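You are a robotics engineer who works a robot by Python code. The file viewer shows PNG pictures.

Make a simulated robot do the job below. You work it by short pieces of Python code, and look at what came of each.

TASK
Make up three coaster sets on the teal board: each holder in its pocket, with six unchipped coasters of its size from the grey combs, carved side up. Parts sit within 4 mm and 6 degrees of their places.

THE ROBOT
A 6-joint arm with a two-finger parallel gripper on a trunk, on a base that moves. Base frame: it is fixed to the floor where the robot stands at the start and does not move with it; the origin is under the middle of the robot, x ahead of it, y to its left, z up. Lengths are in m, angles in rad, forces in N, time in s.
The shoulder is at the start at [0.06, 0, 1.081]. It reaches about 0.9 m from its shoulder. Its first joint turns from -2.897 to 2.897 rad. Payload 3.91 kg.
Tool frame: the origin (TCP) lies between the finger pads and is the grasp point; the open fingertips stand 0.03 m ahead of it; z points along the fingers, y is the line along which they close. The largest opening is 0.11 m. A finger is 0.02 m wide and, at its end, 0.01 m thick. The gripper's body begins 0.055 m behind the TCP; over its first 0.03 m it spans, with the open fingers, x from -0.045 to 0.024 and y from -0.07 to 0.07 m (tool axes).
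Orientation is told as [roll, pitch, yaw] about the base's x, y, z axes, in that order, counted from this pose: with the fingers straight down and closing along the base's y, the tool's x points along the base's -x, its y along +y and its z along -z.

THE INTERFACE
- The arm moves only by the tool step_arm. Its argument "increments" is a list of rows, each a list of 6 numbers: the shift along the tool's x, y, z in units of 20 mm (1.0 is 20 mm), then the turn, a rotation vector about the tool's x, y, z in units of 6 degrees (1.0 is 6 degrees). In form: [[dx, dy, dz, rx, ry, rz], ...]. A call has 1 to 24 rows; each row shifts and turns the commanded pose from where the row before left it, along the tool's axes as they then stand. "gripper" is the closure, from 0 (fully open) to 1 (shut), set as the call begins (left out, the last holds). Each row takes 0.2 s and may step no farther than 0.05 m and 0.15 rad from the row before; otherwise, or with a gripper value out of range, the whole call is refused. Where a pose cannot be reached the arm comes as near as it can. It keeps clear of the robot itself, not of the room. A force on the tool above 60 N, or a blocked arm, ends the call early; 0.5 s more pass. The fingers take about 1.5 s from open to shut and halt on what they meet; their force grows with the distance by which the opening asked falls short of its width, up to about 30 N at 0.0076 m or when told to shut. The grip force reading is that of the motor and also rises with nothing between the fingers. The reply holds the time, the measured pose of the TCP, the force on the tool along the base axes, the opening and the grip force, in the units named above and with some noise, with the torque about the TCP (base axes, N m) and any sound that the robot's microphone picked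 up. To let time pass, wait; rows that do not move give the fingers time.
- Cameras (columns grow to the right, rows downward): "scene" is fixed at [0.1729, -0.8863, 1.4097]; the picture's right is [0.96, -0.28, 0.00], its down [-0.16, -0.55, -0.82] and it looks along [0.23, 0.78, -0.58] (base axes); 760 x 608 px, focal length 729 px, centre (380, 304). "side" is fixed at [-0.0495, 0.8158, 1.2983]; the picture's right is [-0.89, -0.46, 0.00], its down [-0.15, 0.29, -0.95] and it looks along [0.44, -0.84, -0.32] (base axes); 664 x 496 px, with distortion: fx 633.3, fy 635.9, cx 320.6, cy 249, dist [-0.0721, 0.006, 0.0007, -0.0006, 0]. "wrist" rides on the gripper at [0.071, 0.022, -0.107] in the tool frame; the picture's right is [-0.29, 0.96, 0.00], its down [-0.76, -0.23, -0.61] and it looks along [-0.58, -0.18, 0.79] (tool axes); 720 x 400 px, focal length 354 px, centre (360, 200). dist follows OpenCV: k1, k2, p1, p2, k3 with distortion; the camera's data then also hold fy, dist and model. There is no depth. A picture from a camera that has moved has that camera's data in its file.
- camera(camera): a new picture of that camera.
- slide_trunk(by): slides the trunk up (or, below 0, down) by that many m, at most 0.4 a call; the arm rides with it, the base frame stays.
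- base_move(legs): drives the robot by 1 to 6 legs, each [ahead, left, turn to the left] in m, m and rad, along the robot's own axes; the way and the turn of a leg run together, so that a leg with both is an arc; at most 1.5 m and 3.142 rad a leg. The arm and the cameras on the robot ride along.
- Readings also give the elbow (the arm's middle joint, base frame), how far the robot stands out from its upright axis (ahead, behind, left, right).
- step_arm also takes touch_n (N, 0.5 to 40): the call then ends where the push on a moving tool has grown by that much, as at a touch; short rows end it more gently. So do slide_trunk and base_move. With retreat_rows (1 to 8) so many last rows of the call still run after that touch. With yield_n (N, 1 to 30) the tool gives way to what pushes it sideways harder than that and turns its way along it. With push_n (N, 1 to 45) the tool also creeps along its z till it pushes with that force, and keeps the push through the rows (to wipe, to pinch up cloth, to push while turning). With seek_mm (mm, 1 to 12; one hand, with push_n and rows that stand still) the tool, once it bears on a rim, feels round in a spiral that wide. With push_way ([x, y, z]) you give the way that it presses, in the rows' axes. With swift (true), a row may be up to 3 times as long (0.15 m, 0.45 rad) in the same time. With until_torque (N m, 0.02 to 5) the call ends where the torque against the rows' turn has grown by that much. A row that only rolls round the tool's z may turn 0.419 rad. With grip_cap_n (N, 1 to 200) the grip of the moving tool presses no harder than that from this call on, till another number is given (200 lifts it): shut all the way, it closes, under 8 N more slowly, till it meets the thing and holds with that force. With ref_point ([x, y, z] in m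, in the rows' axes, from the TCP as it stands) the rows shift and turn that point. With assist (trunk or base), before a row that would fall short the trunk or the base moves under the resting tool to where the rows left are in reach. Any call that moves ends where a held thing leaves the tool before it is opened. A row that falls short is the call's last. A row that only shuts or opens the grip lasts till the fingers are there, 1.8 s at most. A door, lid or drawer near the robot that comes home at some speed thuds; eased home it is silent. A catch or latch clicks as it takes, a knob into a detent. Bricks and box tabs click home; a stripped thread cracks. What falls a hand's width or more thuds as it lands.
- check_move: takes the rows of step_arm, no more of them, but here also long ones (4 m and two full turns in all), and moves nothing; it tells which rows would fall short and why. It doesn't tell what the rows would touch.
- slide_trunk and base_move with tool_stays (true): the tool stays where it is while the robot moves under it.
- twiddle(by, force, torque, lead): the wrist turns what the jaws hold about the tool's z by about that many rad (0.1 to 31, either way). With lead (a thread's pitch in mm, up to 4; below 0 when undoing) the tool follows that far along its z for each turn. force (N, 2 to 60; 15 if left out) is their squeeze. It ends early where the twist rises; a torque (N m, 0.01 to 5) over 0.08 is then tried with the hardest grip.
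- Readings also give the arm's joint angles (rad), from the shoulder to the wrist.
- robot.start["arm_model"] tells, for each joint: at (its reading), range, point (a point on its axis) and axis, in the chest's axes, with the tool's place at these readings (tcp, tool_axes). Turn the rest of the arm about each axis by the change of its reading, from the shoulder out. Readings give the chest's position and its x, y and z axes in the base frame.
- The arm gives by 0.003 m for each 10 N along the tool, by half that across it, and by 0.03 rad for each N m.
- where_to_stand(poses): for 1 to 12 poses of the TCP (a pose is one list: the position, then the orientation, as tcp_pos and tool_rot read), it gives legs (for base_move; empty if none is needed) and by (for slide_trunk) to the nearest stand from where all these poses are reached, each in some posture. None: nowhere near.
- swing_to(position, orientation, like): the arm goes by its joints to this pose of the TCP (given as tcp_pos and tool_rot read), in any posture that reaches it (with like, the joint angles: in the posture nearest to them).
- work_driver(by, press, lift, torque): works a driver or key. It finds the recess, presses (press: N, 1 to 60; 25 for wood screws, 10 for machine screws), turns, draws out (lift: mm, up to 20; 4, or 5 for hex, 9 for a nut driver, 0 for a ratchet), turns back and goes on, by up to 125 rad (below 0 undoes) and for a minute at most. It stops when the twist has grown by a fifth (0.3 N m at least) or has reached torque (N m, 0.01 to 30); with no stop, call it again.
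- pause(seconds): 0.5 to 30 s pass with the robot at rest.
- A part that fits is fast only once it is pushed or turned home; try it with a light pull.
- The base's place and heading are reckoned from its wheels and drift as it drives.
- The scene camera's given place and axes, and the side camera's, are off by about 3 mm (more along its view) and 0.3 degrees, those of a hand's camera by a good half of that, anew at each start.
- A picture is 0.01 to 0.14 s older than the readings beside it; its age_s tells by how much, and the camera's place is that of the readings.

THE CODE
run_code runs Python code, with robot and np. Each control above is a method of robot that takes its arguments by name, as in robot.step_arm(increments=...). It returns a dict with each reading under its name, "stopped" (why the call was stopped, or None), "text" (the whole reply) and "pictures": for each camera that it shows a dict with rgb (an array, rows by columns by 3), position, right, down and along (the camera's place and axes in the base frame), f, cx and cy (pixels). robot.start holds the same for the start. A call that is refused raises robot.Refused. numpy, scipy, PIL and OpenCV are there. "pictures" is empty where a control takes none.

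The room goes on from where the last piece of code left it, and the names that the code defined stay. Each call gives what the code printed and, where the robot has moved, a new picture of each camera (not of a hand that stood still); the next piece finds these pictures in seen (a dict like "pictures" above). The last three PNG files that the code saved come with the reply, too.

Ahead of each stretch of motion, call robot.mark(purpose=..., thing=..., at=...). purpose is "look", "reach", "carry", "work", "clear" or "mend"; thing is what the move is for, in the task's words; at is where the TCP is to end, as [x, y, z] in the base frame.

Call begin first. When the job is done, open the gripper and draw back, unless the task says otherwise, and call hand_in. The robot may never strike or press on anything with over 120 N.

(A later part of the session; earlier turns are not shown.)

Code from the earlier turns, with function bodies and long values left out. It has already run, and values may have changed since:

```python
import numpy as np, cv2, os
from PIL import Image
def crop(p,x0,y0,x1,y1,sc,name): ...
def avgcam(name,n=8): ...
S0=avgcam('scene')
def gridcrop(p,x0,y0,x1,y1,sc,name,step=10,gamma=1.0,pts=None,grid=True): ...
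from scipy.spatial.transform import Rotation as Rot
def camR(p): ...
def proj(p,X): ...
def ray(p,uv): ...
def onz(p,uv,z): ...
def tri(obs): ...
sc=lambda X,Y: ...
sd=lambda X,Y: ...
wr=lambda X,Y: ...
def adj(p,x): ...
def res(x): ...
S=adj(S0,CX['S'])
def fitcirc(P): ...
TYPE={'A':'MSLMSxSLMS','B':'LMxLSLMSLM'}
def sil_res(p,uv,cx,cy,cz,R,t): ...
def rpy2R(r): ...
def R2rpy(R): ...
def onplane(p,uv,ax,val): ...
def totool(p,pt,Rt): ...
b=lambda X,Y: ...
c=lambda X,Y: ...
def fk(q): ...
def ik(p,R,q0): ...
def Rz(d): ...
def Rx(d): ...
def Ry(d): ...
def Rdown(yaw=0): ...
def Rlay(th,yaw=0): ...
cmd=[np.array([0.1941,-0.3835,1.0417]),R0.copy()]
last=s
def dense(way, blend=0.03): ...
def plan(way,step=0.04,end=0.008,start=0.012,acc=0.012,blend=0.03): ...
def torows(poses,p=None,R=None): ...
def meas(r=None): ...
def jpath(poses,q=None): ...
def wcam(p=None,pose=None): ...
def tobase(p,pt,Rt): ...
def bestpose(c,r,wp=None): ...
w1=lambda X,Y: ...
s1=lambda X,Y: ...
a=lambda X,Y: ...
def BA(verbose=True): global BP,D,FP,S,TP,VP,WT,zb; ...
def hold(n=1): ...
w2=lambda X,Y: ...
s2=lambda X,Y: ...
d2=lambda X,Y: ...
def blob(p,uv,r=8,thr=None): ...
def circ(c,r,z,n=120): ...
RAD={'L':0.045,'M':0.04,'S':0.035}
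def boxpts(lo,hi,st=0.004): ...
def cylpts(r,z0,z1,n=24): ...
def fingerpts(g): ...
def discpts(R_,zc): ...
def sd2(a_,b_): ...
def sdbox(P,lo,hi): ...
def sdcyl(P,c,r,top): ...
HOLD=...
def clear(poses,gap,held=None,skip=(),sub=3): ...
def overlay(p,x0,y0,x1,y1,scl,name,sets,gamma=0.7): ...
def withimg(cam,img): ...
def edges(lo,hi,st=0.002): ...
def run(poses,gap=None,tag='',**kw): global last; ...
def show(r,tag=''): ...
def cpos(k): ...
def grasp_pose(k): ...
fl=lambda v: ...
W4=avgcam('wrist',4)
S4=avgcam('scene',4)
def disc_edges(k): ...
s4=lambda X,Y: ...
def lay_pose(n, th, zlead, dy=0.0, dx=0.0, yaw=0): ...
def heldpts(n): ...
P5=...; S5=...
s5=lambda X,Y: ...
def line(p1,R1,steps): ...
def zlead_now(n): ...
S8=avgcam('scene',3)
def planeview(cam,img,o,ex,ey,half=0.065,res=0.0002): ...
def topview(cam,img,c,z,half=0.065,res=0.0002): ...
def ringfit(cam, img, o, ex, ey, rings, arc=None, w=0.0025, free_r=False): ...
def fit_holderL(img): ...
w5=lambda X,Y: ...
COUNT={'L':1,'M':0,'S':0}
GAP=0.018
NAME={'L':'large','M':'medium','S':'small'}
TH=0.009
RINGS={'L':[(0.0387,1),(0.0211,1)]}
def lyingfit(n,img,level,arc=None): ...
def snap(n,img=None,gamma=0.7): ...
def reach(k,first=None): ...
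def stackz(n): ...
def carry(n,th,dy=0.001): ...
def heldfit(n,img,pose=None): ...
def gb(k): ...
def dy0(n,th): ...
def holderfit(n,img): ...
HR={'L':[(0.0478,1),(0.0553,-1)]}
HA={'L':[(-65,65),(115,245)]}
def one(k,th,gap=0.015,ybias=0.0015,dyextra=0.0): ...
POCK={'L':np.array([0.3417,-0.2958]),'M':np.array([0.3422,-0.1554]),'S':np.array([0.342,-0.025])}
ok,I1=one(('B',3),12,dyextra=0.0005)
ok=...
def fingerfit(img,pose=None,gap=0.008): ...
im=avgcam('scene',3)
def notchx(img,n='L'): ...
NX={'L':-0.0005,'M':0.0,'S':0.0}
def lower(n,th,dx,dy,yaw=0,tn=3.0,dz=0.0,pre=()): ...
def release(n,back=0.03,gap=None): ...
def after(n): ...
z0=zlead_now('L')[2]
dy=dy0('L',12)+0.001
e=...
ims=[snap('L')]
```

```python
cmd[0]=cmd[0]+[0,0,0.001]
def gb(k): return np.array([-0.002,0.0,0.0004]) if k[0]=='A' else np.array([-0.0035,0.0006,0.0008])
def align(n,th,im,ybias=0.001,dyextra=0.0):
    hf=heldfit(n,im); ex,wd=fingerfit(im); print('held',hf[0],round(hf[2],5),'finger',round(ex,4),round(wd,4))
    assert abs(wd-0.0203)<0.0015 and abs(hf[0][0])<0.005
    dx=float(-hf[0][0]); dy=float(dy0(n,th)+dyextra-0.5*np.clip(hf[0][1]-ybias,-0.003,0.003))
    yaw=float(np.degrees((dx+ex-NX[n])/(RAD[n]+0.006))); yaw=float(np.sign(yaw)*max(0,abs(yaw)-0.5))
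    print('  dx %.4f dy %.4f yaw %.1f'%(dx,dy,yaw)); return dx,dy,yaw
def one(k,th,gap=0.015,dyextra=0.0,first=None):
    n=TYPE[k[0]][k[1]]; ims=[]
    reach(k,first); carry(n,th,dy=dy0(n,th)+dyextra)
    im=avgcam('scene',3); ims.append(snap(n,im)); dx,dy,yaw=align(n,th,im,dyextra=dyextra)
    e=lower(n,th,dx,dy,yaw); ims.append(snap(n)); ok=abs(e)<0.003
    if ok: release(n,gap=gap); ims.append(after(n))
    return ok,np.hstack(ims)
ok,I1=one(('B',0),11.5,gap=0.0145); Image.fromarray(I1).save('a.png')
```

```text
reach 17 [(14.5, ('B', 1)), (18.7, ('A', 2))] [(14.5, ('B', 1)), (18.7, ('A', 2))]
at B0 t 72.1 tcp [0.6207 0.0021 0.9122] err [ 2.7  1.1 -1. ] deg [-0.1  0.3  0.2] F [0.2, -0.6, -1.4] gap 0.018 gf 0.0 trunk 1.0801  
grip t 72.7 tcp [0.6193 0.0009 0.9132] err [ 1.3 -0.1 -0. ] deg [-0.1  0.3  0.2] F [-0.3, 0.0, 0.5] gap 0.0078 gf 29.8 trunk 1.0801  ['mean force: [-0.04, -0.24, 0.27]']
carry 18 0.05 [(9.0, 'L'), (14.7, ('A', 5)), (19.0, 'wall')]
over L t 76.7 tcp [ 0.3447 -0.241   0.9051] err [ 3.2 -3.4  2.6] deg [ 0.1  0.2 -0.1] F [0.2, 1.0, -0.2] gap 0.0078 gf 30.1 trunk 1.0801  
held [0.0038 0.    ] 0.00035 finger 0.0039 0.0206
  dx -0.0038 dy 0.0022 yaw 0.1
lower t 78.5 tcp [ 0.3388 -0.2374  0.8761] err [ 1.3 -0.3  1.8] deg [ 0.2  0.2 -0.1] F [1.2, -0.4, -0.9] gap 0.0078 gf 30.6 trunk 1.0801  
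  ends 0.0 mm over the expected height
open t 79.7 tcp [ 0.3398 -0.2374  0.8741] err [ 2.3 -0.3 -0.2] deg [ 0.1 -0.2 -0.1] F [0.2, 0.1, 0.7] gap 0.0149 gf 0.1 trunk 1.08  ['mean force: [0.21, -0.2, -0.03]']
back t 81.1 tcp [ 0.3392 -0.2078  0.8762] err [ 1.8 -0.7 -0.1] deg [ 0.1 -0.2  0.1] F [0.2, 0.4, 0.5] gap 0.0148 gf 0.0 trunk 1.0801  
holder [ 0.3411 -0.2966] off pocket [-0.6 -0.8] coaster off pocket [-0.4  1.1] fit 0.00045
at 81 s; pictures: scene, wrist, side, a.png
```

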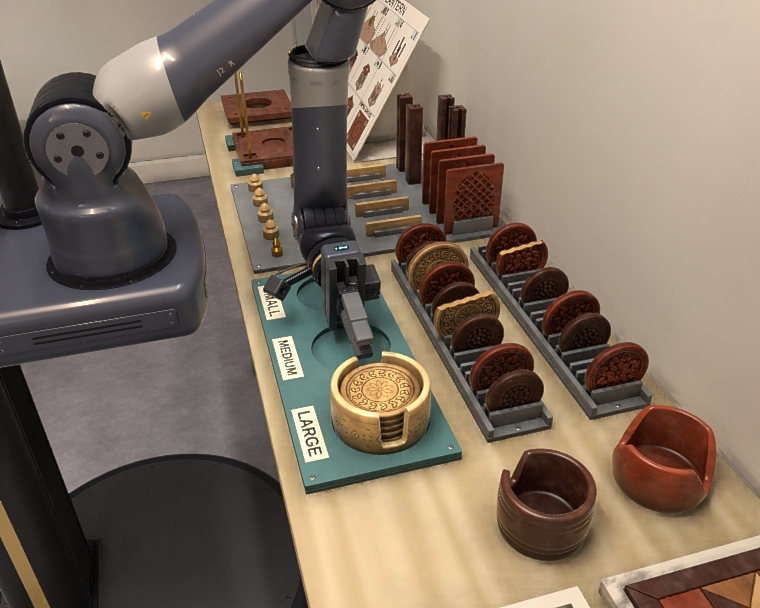

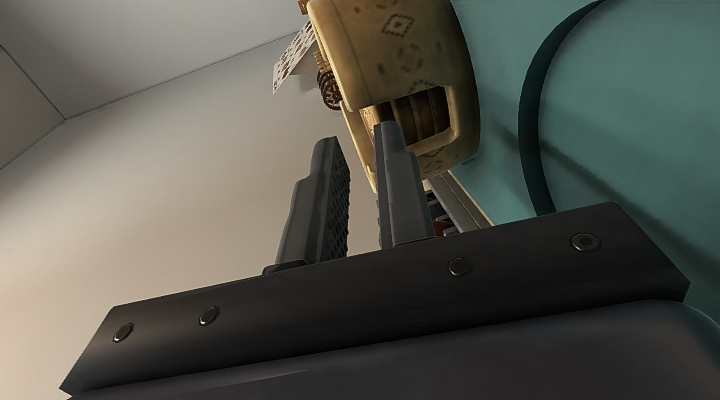

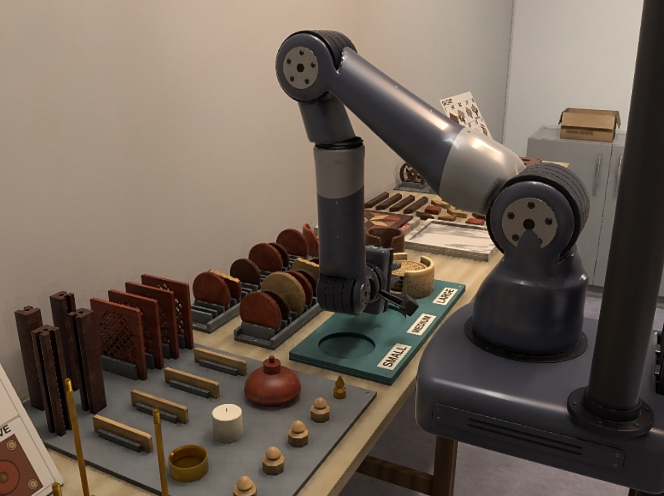

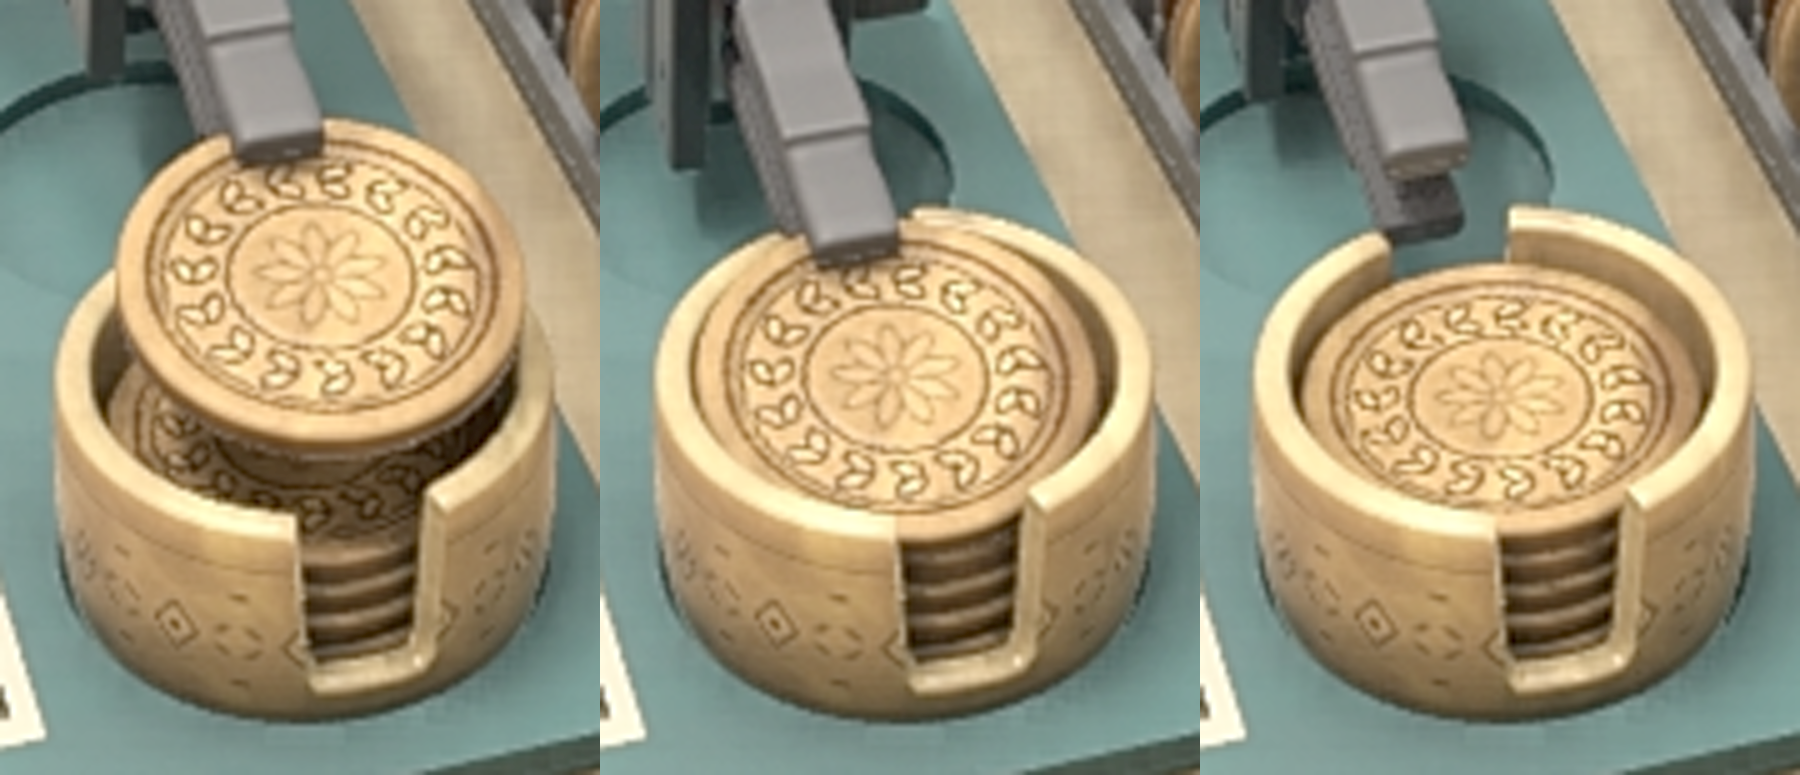

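```python
EXB=0.0015
def align(n,th,im,dyextra=0.0):
    hf=heldfit(n,im); ex,wd=fingerfit(im); print('held',hf[0],round(hf[2],5),'finger',round(ex,4),round(wd,4))
    assert abs(wd-0.0203)<0.0015 and abs(hf[0][0]-ex)<0.005
    ox=hf[0][0]-ex; e=0.7*EXB+0.3*ex
    dx=float(-(ox+e)); dy=float(dy0(n,th)+dyextra)
    yaw=float(np.degrees((dx+e-NX[n])/(RAD[n]+0.006))); yaw=float(np.sign(yaw)*max(0,abs(yaw)-0.5))
    print('  ox %.4f dx %.4f dy %.4f yaw %.1f'%(ox,dx,dy,yaw)); return dx,dy,yaw
def carry(n,th,dy=0.001):
    z=stackz(n); pre=lay_pose(n,th,HOLD[n]['top']+0.009,dy=dy,dx=-EXB)
    for extra in [0.03,0.04,0.05,0.06,0.08]:
        poses=plan([(cmd[0]+[0,0,0.075+extra],Rdown(0),0.04),(pre[0]+[0.0,0,extra],pre[1],0.04),pre],end=0.003,acc=0.009)
        c=clear([tuple(cmd)]+poses,0.008,heldpts(n),skip=('table',n)); c2=clear([tuple(cmd)]+poses,0.008,heldpts(n),skip=('table',))
        if c[0][0]>11 and c2[0][0]>6: break
    print('carry',len(poses),extra,c2[:3]); assert c2[0][0]>6
    robot.mark(purpose='carry',thing=NAME[n]+' coaster',at=fl(lay_pose(n,th,z,dy=dy)[0]))
    r=run(poses,tag='over '+n); assert not r['stopped'] and 0.005<r['finger_gap']<0.011
OVL=0.0115
ok,I1=one(('A',2),10,gap=0.013,dyextra=-0.0004); Image.fromarray(I1).save('a.png')
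OVL=0.014
gridcrop(avgcam('wrist',3),260,0,500,220,5,'b.png',gamma=0.6)
```

```text
reach 17 [(13.9, ('A', 3)), (16.3, ('A', 1))] [(13.9, ('A', 3)), (16.3, ('A', 1))]
at A2 t 84.8 tcp [ 0.4908 -0.0741  0.9138] err [ 1.5 -0.6 -1.5] deg [0.1 0.2 0.2] F [-0.4, -0.3, 0.1] gap 0.0177 gf 0.1 trunk 1.0801  
grip t 85.6 tcp [ 0.4912 -0.075   0.9149] err [ 1.9 -1.5 -0.4] deg [-0.   0.2  0.2] F [0.0, -0.5, 0.5] gap 0.0079 gf 29.9 trunk 1.0801  ['mean force: [-0.07, 0.21, 0.21]']
carry 18 0.03 [(9.0, 'L'), (11.2, ('A', 5)), (16.7, ('A', 3))]
over L t 89.6 tcp [ 0.3411 -0.2344  0.9017] err [1.5 0.5 1.5] deg [-0.   0.3  0.2] F [-0.2, -0.3, 0.0] gap 0.0076 gf 29.6 trunk 1.0801  
held [0.0007 0.0018] 0.00037 finger 0.0017 0.0206
  ox -0.0010 dx -0.0005 dy 0.0010 yaw 1.2
lower t 91.0 tcp [ 0.341  -0.2342  0.8813] err [1.7 0.7 0.3] deg [-0.2 -0.1 -0.4] F [-0.8, 0.5, 1.0] gap 0.0076 gf 30.2 trunk 1.0801  
  ends 0.0 mm over the expected height
open t 91.5 tcp [ 0.342  -0.2347  0.8797] err [ 2.7  0.2 -1.3] deg [-0.3  0.1  0.2] F [0.1, -0.6, 0.3] gap 0.0128 gf 0.2 trunk 1.08  ['mean force: [-0.5, 0.21, 0.67]']
back t 92.8 tcp [ 0.3401 -0.2034  0.8819] err [ 1.4  1.5 -1.1] deg [-0.3  0.1  0.2] F [-0.7, -0.1, 0.4] gap 0.0127 gf 0.1 trunk 1.0801  
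holder [ 0.3412 -0.2965] off pocket [-0.5 -0.7] coaster off pocket [-1.2  1.1] fit 0.00105
at 93 s; pictures: scene, wrist, side, a.png, b.png
```

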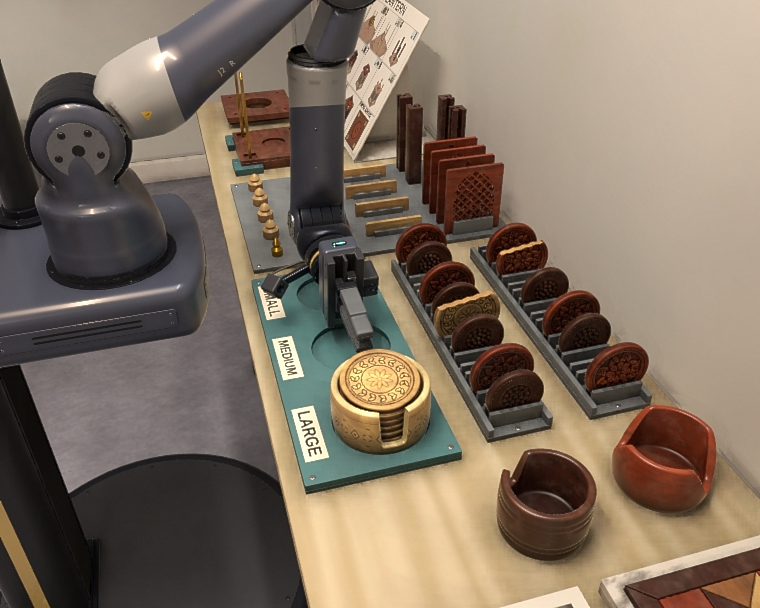

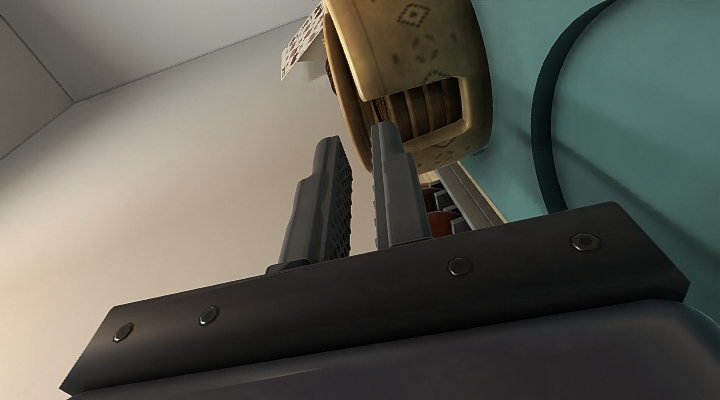

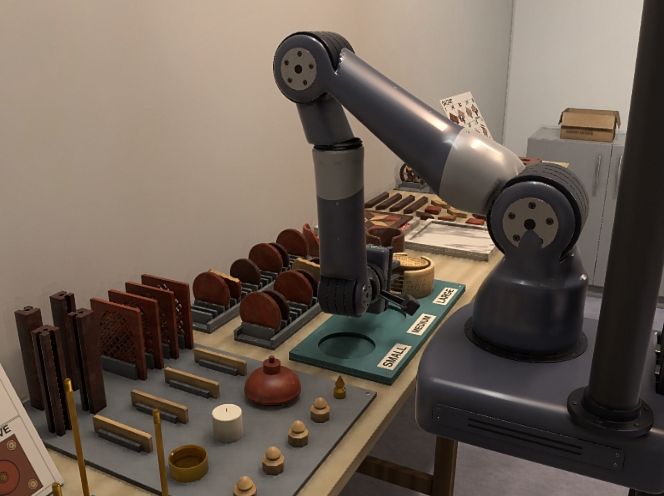

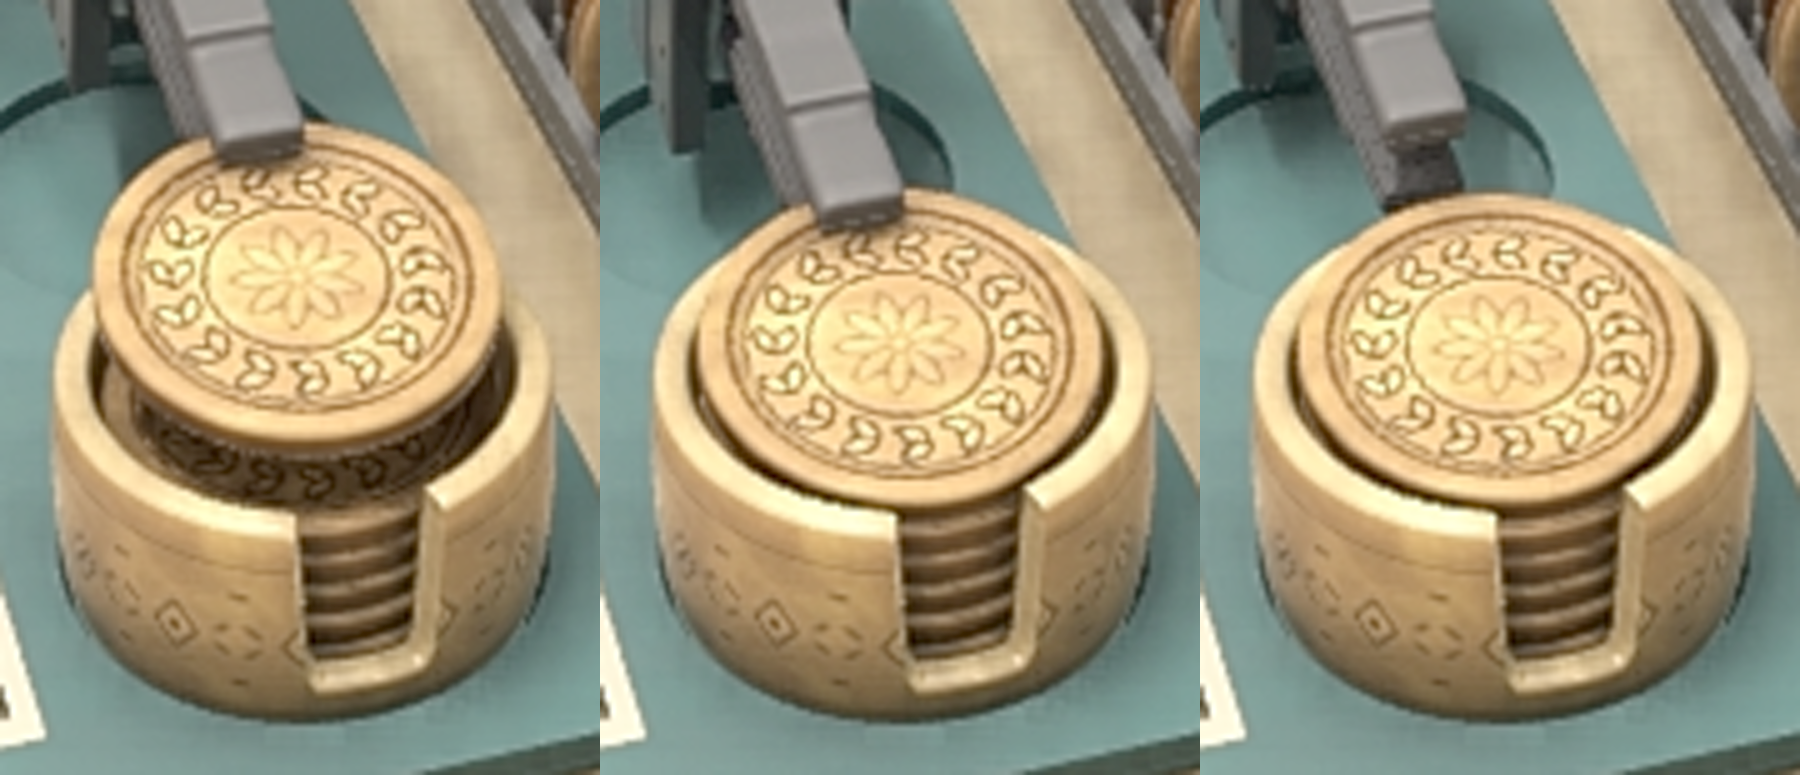

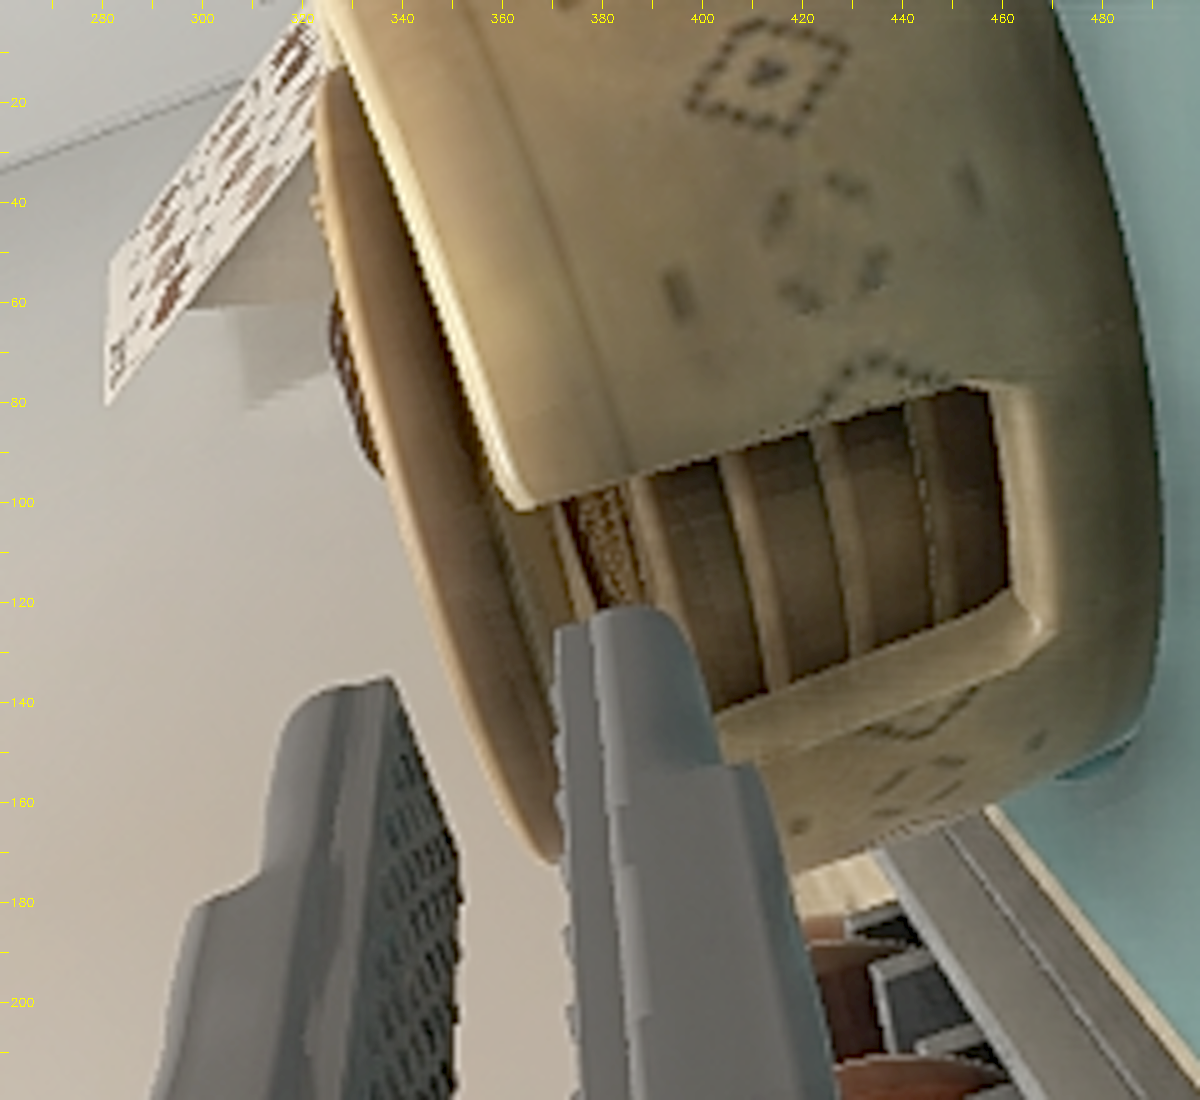

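```python
im=avgcam('scene',4); hc=HOLD['L']['c']
for th in [5,6,7,8,9,10]:
    R=Rlay(th); lead=np.r_[hc[0],hc[1]-0.045,stackz('L')-TH-0.0005]; o=lead+R@[0,-0.009,-0.045]
    off,dr,e=ringfit(S,im,o,-R[:,0],[0,1,0]*np.array([1,1,1])*0+(-R[:,2]),RINGS['L'],w=0.004,free_r=True); print(th,off,dr,round(e,5))
Wn=withimg(tobase(WT,*bestpose(cmd,last)),avgcam('wrist',3))
def coaster_edges(n,lead,th):
    R=Rlay(th); R_=RAD[n]; t=np.linspace(0,2*np.pi,150)
    return np.vstack([np.c_[R_*np.cos(t),np.full(150,y),R_*np.sin(t)-R_] for y in (0,-0.009)])@R.T+lead
E=coaster_edges('L',np.r_[hc[0],hc[1]-0.045+0.005,0.8578],7.5)
overlay(Wn,280,0,480,200,5,'a.png',[(E,(0,255,0)),(circ(hc,0.0475,0.8685),(0,0,255))],gamma=0.6)
overlay(withimg(S,im),320,330,440,450,8,'b.png',[(E,(0,255,0))])
```

```text
5 [0.0003 0.0044] [0.001  0.0009] 0.00047
6 [0.0001 0.0042] [0.001  0.0006] 0.00047
7 [-0.      0.0039] [0.0007 0.0007] 0.00049
8 [-0.0002  0.0034] [0.0004 0.0006] 0.00036
9 [-0.0005  0.0028] [0.0001 0.0004] 0.00032
10 [-0.0007  0.0022] [-0.0002  0.0002] 0.00039
at 93 s; pictures: a.png, b.png
```

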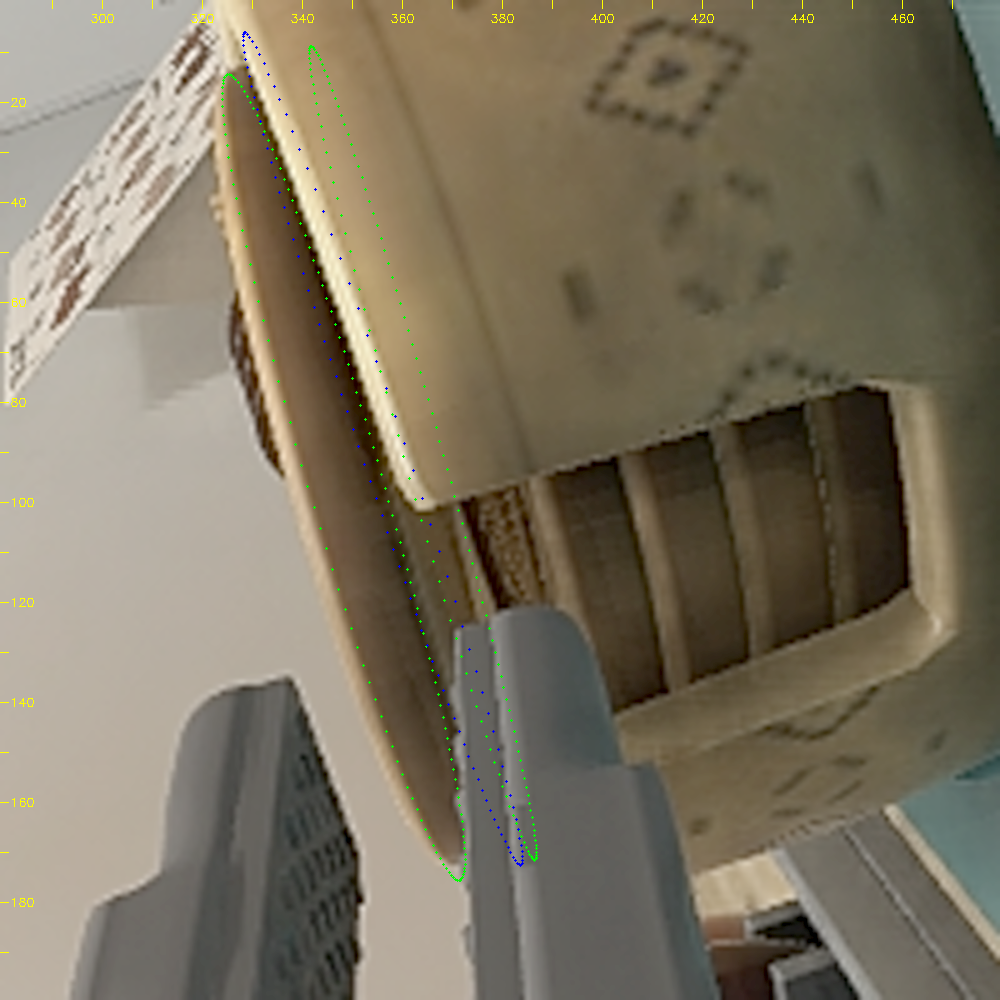

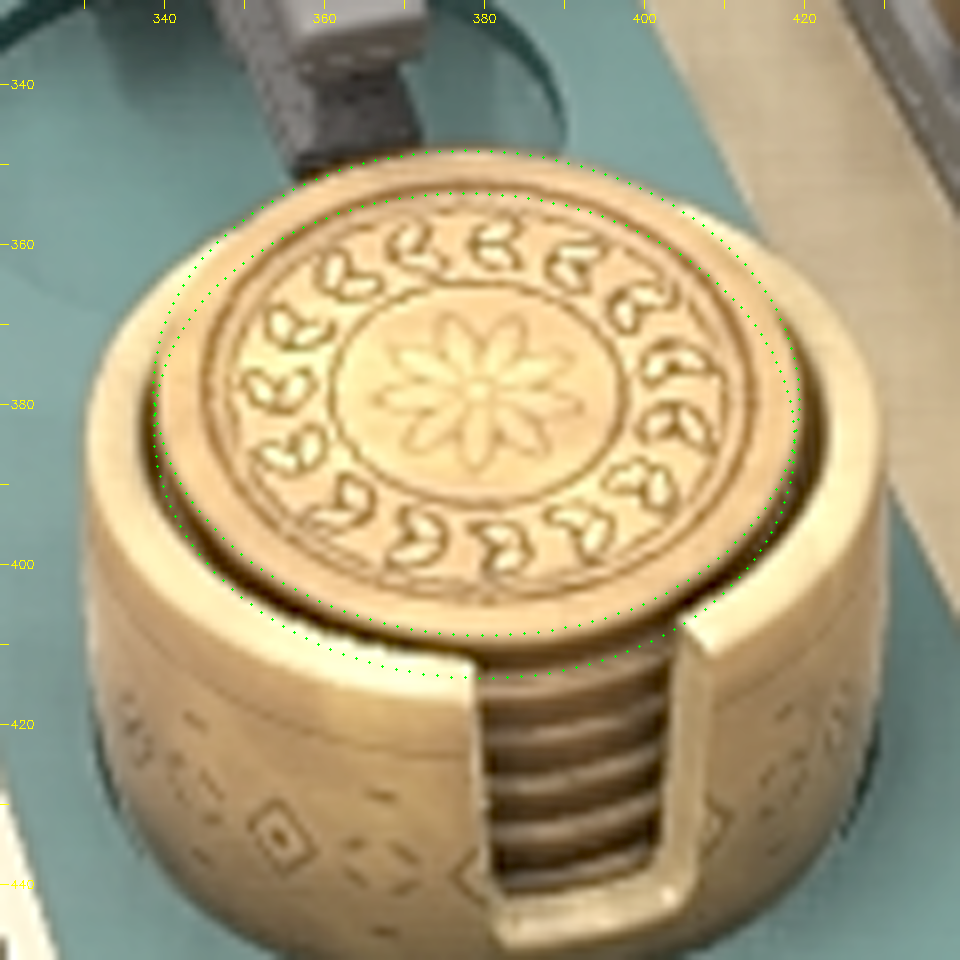

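```python
R=cmd[1].copy(); tip=np.array([0,0.0113,0.0296])
def tippose(n,y,z,R,dx=-EXB): return (np.r_[HOLD[n]['c'][0]+dx,HOLD[n]['c'][1]+y,z]-R@tip,R)
print((cmd[0]+R@tip)-np.r_[hc,0])
poses=[tippose('L',y,z,R) for y,z in [(0.059,0.870),(0.055,0.8735),(0.051,0.874),(0.0485,0.874),(0.0465,0.874),(0.0448,0.874)]]
robot.mark(purpose='mend',thing='large coaster',at=fl(poses[-1][0]))
r=run(poses,tag='nudge',touch_n=3)
im=avgcam('scene',3); Image.fromarray(snap('L',im)).save('a.png'); print(lyingfit('L',im,6),holderfit('L',im))
gridcrop(avgcam('wrist',3),260,0,500,220,4,'b.png',gamma=0.6)
```

```text
[-0.0019  0.0644  0.8667]
nudge t 94.6 tcp [ 0.3416 -0.2239  0.8904] err [2.5 0.6 0.1] deg [-0.3 -0.   0.2] F [-0.2, -0.2, -0.7] gap 0.0127 gf 0.0 trunk 1.0801  
(array([-0.0003,  0.0015]), array([0.0003, 0.0004]), np.float64(0.00039264596637471967)) (array([ 0.3412, -0.2966]), np.float64(0.00019505580830503176))
at 95 s; pictures: scene, wrist, side, a.png, b.png
```

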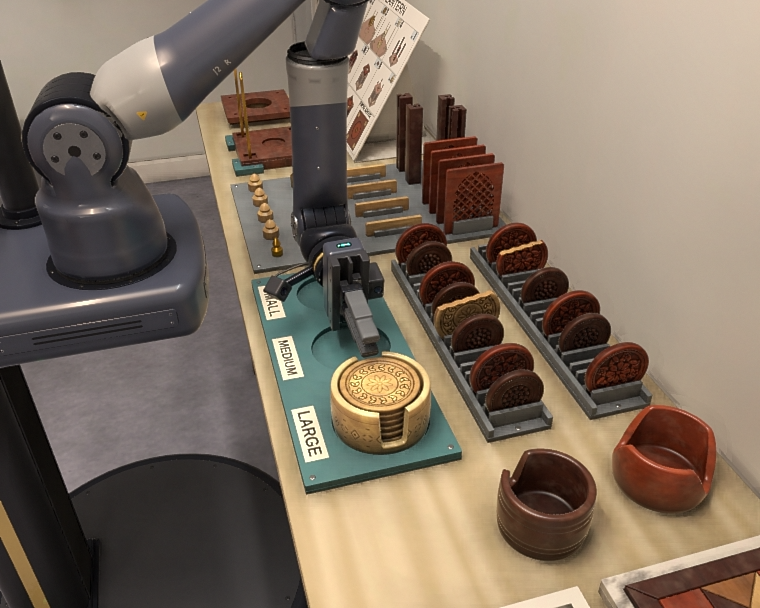

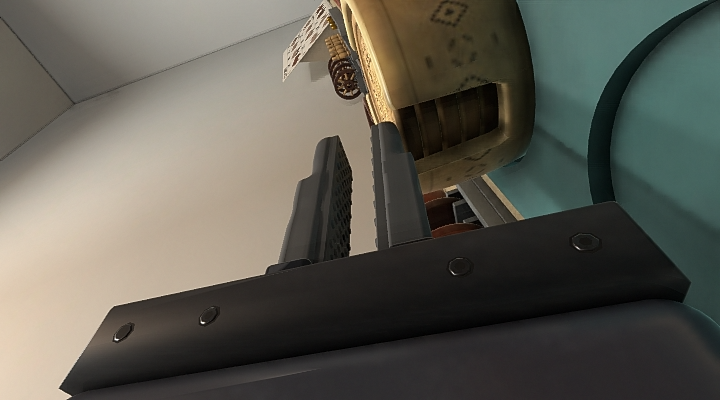

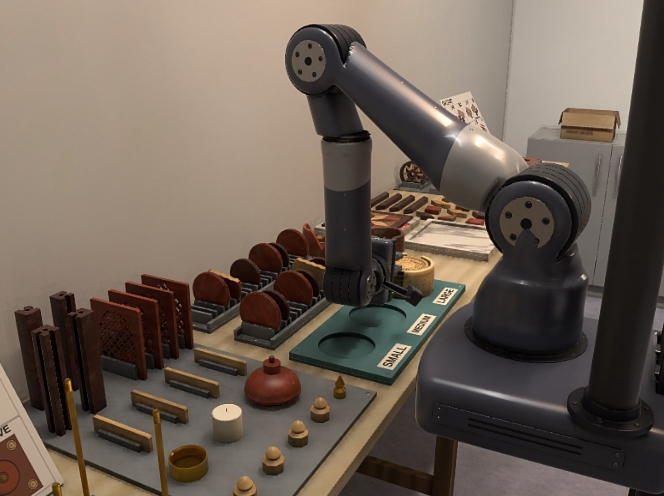

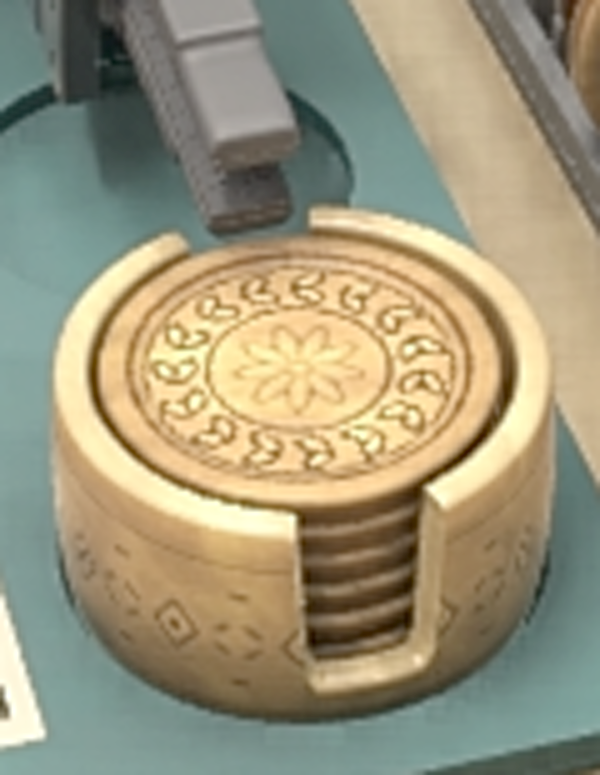

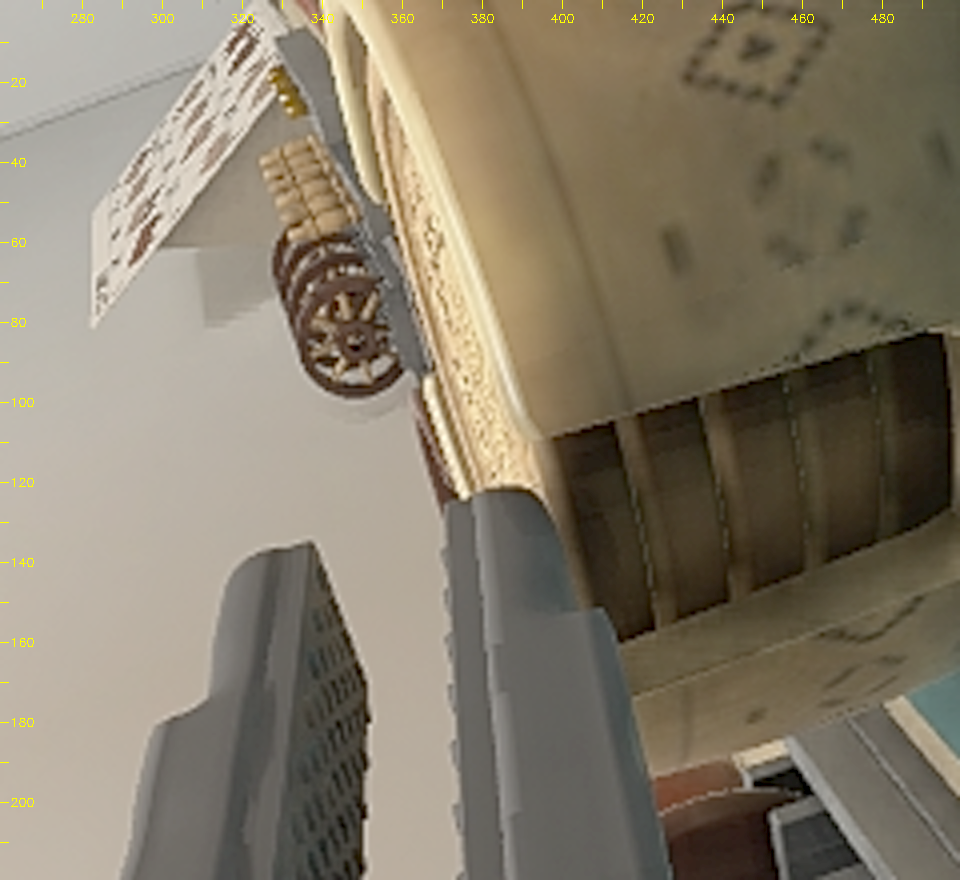

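```python
gridcrop(W4,0,40,260,320,5,'a.png',gamma=0.6)
b=lambda X,Y:np.array([485+X/6,395+Y/6])
Min=[(990,88),(1070,85),(1180,115),(1280,170),(1335,220),(885,305),(950,365),(1050,420),(1150,443),(1240,447)]
Sin=[(255,365),(340,355),(450,385),(550,450),(605,520),(618,580),(590,655),(520,700),(420,716),(320,700),(220,635),(165,560),(148,490)]
for z in [0.860,0.862,0.864]:
    print(z,fitcirc(onz(S,[b(*q) for q in Min],z)),fitcirc(onz(S,[b(*q) for q in Sin],z)))
Image.fromarray(np.hstack([(255*(topview(S,S0,(0.605,-0.456),0.862)/255.)**0.6).astype(np.uint8),(255*(topview(S,S0,(0.458,-0.475),0.862)/255.)**0.6).astype(np.uint8)])).save('b.png')
```

```text
0.86 (array([ 0.6073, -0.4541]), np.float64(0.0429), np.float64(0.0003)) (array([ 0.459 , -0.4736]), np.float64(0.0369), np.float64(0.0009))
0.862 (array([ 0.6057, -0.4556]), np.float64(0.0427), np.float64(0.0003)) (array([ 0.4579, -0.4751]), np.float64(0.0368), np.float64(0.0009))
0.864 (array([ 0.6041, -0.4572]), np.float64(0.0426), np.float64(0.0003)) (array([ 0.4569, -0.4766]), np.float64(0.0367), np.float64(0.0009))
at 95 s; pictures: a.png, b.png
```

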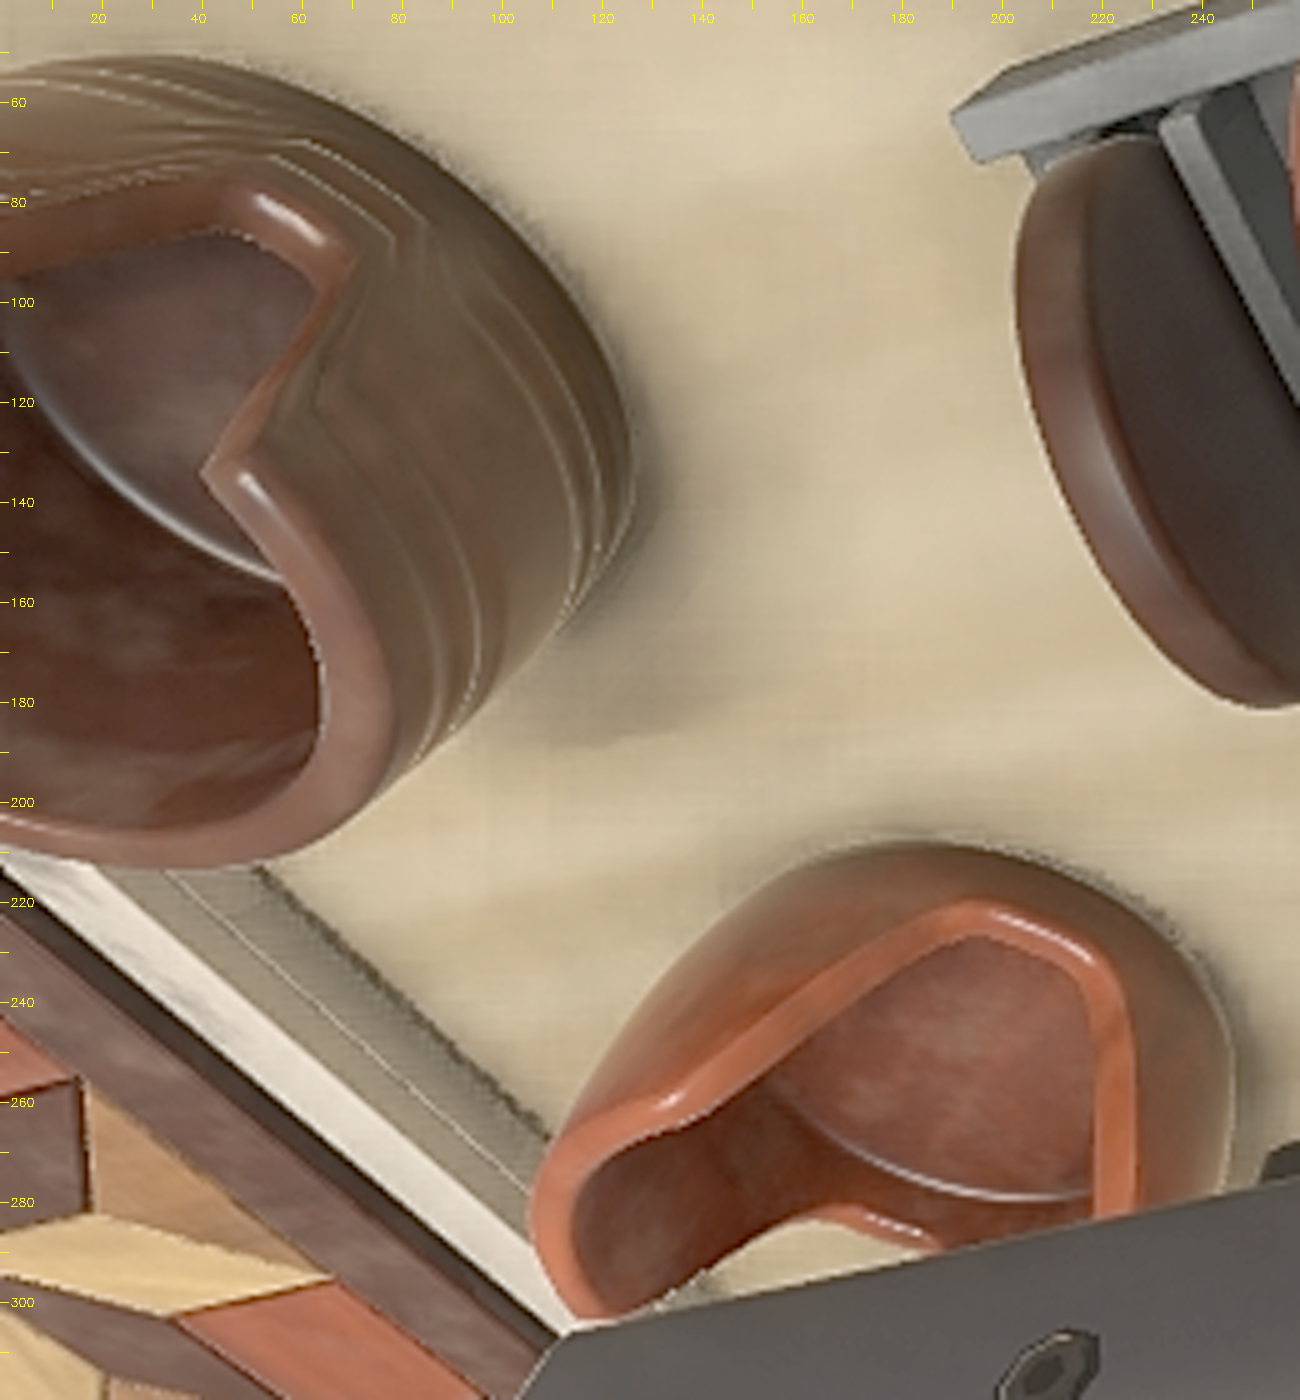

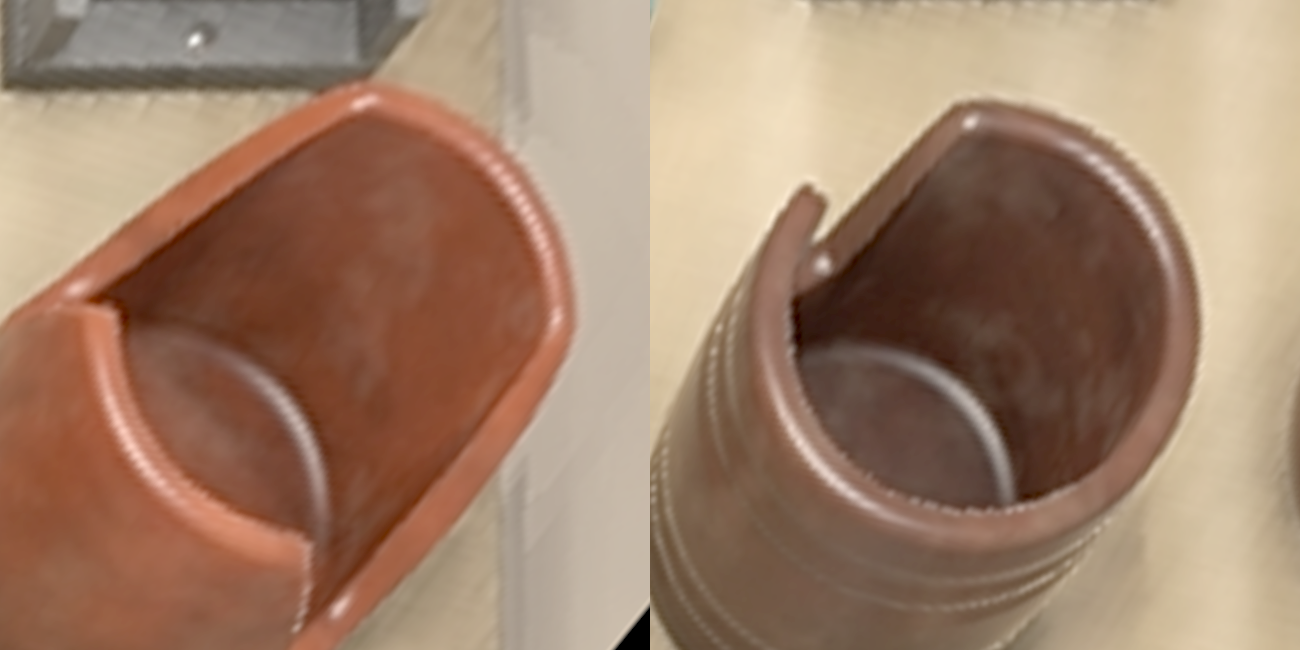

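```python
HOLD['M']['c']=np.array([0.606,-0.4555]); HOLD['M']['top']=0.862
ang=205.; u=np.array([np.cos(np.radians(ang)),np.sin(np.radians(ang)),0])
RM=Rot.from_rotvec(u*np.radians(5)).as_matrix()@Rdown(ang-270)
print('tool z',RM[:,2],'y',RM[:,1])
tipM=np.r_[HOLD['M']['c'],0.826]+u*0.0458
gM=tipM-RM[:,2]*0.03+np.array([0,0,0])
gM[:2]+= (RM[:,2]*0.018)[:2]
preM=gM+[0,0,0.06]+np.array([-0.002,0.0015,0])
poses=plan([(cmd[0]+[0,0.012,0.06],cmd[1],0.03),(np.array([0.47,-0.37,0.985]),Rot.from_rotvec(0.6*Rot.from_matrix(RM@cmd[1].T).as_rotvec()).as_matrix()@cmd[1],0.08),(preM+[0,0,0.03],RM,0.03),(preM,RM)],end=0.003,acc=0.009)
Q=jpath(poses); print(len(poses),np.abs(np.diff(Q,axis=0)).max(0),Q[-1],clear([tuple(cmd)]+poses,0.034,skip=('table',)),clear(poses[2:],0.034,skip=('table',)))
chk=robot.check_move(increments=torows(poses+[(gM,RM),(gM+[-0.01,0.01,0.11],RM)]))['text']; print(chk)
if chk.startswith('every') and clear(poses[2:],0.034,skip=('table',))[0][0]>8:
    robot.mark(purpose='reach',thing='medium holder',at=fl(gM))
    r=run(poses[:3],tag='rise') if False else None
    r=run(poses,gap=0.0127,tag='preM') if False else None
print([ (p[0]).round(3) for p in poses[:4]])
```

```text
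tool z [ 0.0368 -0.079  -0.9962] y [0.9063 0.4226 0.    ]
19 [0.0687 0.119  0.     0.1832 0.16   0.0934 0.1233 0.    ] [ 0.7456  1.3213  0.      0.4001 -0.0335  1.3398  0.3953  0.    ] [(-6.2, 'L'), (23.1, 'M'), (37.7, 'S'), (38.5, 'board')] [(23.1, 'M'), (37.7, 'S'), (49.5, 'L'), (67.8, ('A', 5))]
every row is in reach
[array([ 0.339, -0.222,  0.902]), array([ 0.339, -0.218,  0.922]), array([ 0.344, -0.219,  0.949]), array([ 0.36 , -0.238,  0.956])]
at 95 s; pictures: scene, wrist, side
```

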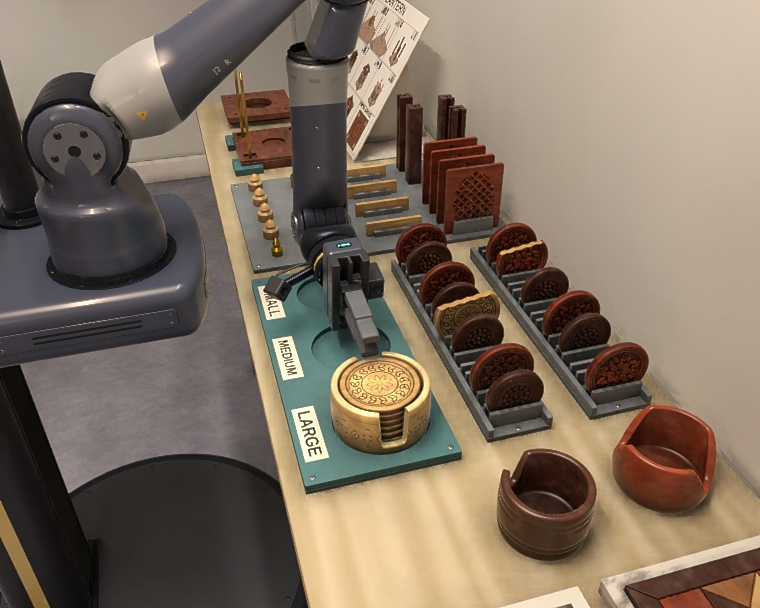

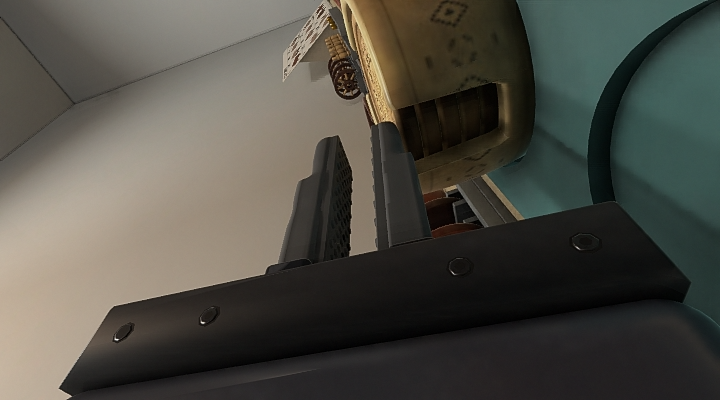

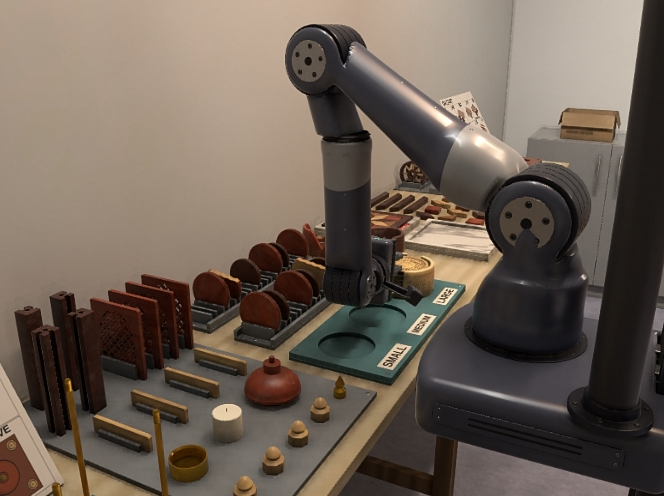

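```python
robot.mark(purpose='clear',thing='large coaster',at=fl(poses[1][0]))
r=run(poses[:2],tag='rise')
robot.mark(purpose='reach',thing='medium holder',at=fl(gM))
r=run(poses[2:],gap=0.034,tag='preM')
W10=avgcam('wrist',4); S10=avgcam('scene',4); P10=(cmd[0].copy(),cmd[1].copy(),dict(last))
Wv=withimg(tobase(WT,*meas()),W10); c=HOLD['M']['c']
overlay(Wv,260,0,620,280,4,'a.png',[(circ(c,0.0425,0.862),(0,0,255)),(circ(c,0.049,0.862),(0,255,0))],gamma=0.6)
overlay(withimg(S,S10),560,340,730,520,6,'b.png',[(edges((-0.01,0.017,0),(0.01,0.026,0.03))@cmd[1].T+cmd[0],(255,0,0)),(edges((-0.01,-0.026,0),(0.01,-0.017,0.03))@cmd[1].T+cmd[0],(255,0,0))],gamma=0.6)
```

```text
rise t 95.4 tcp [ 0.3397 -0.2188  0.9229] err [ 0.6 -0.6  1. ] deg [-0.3  0.1  0.2] F [0.7, 0.4, 0.2] gap 0.0127 gf 0.1 trunk 1.08  
preM t 99.7 tcp [ 0.5643 -0.4748  0.9146] err [ 2.3 -2.4 -1.3] deg [-0.1  0.2  0. ] F [-0.3, -0.2, 1.0] gap 0.034 gf 0.1 trunk 1.0808
at 100 s; pictures: scene, wrist, side, a.png, b.png
```

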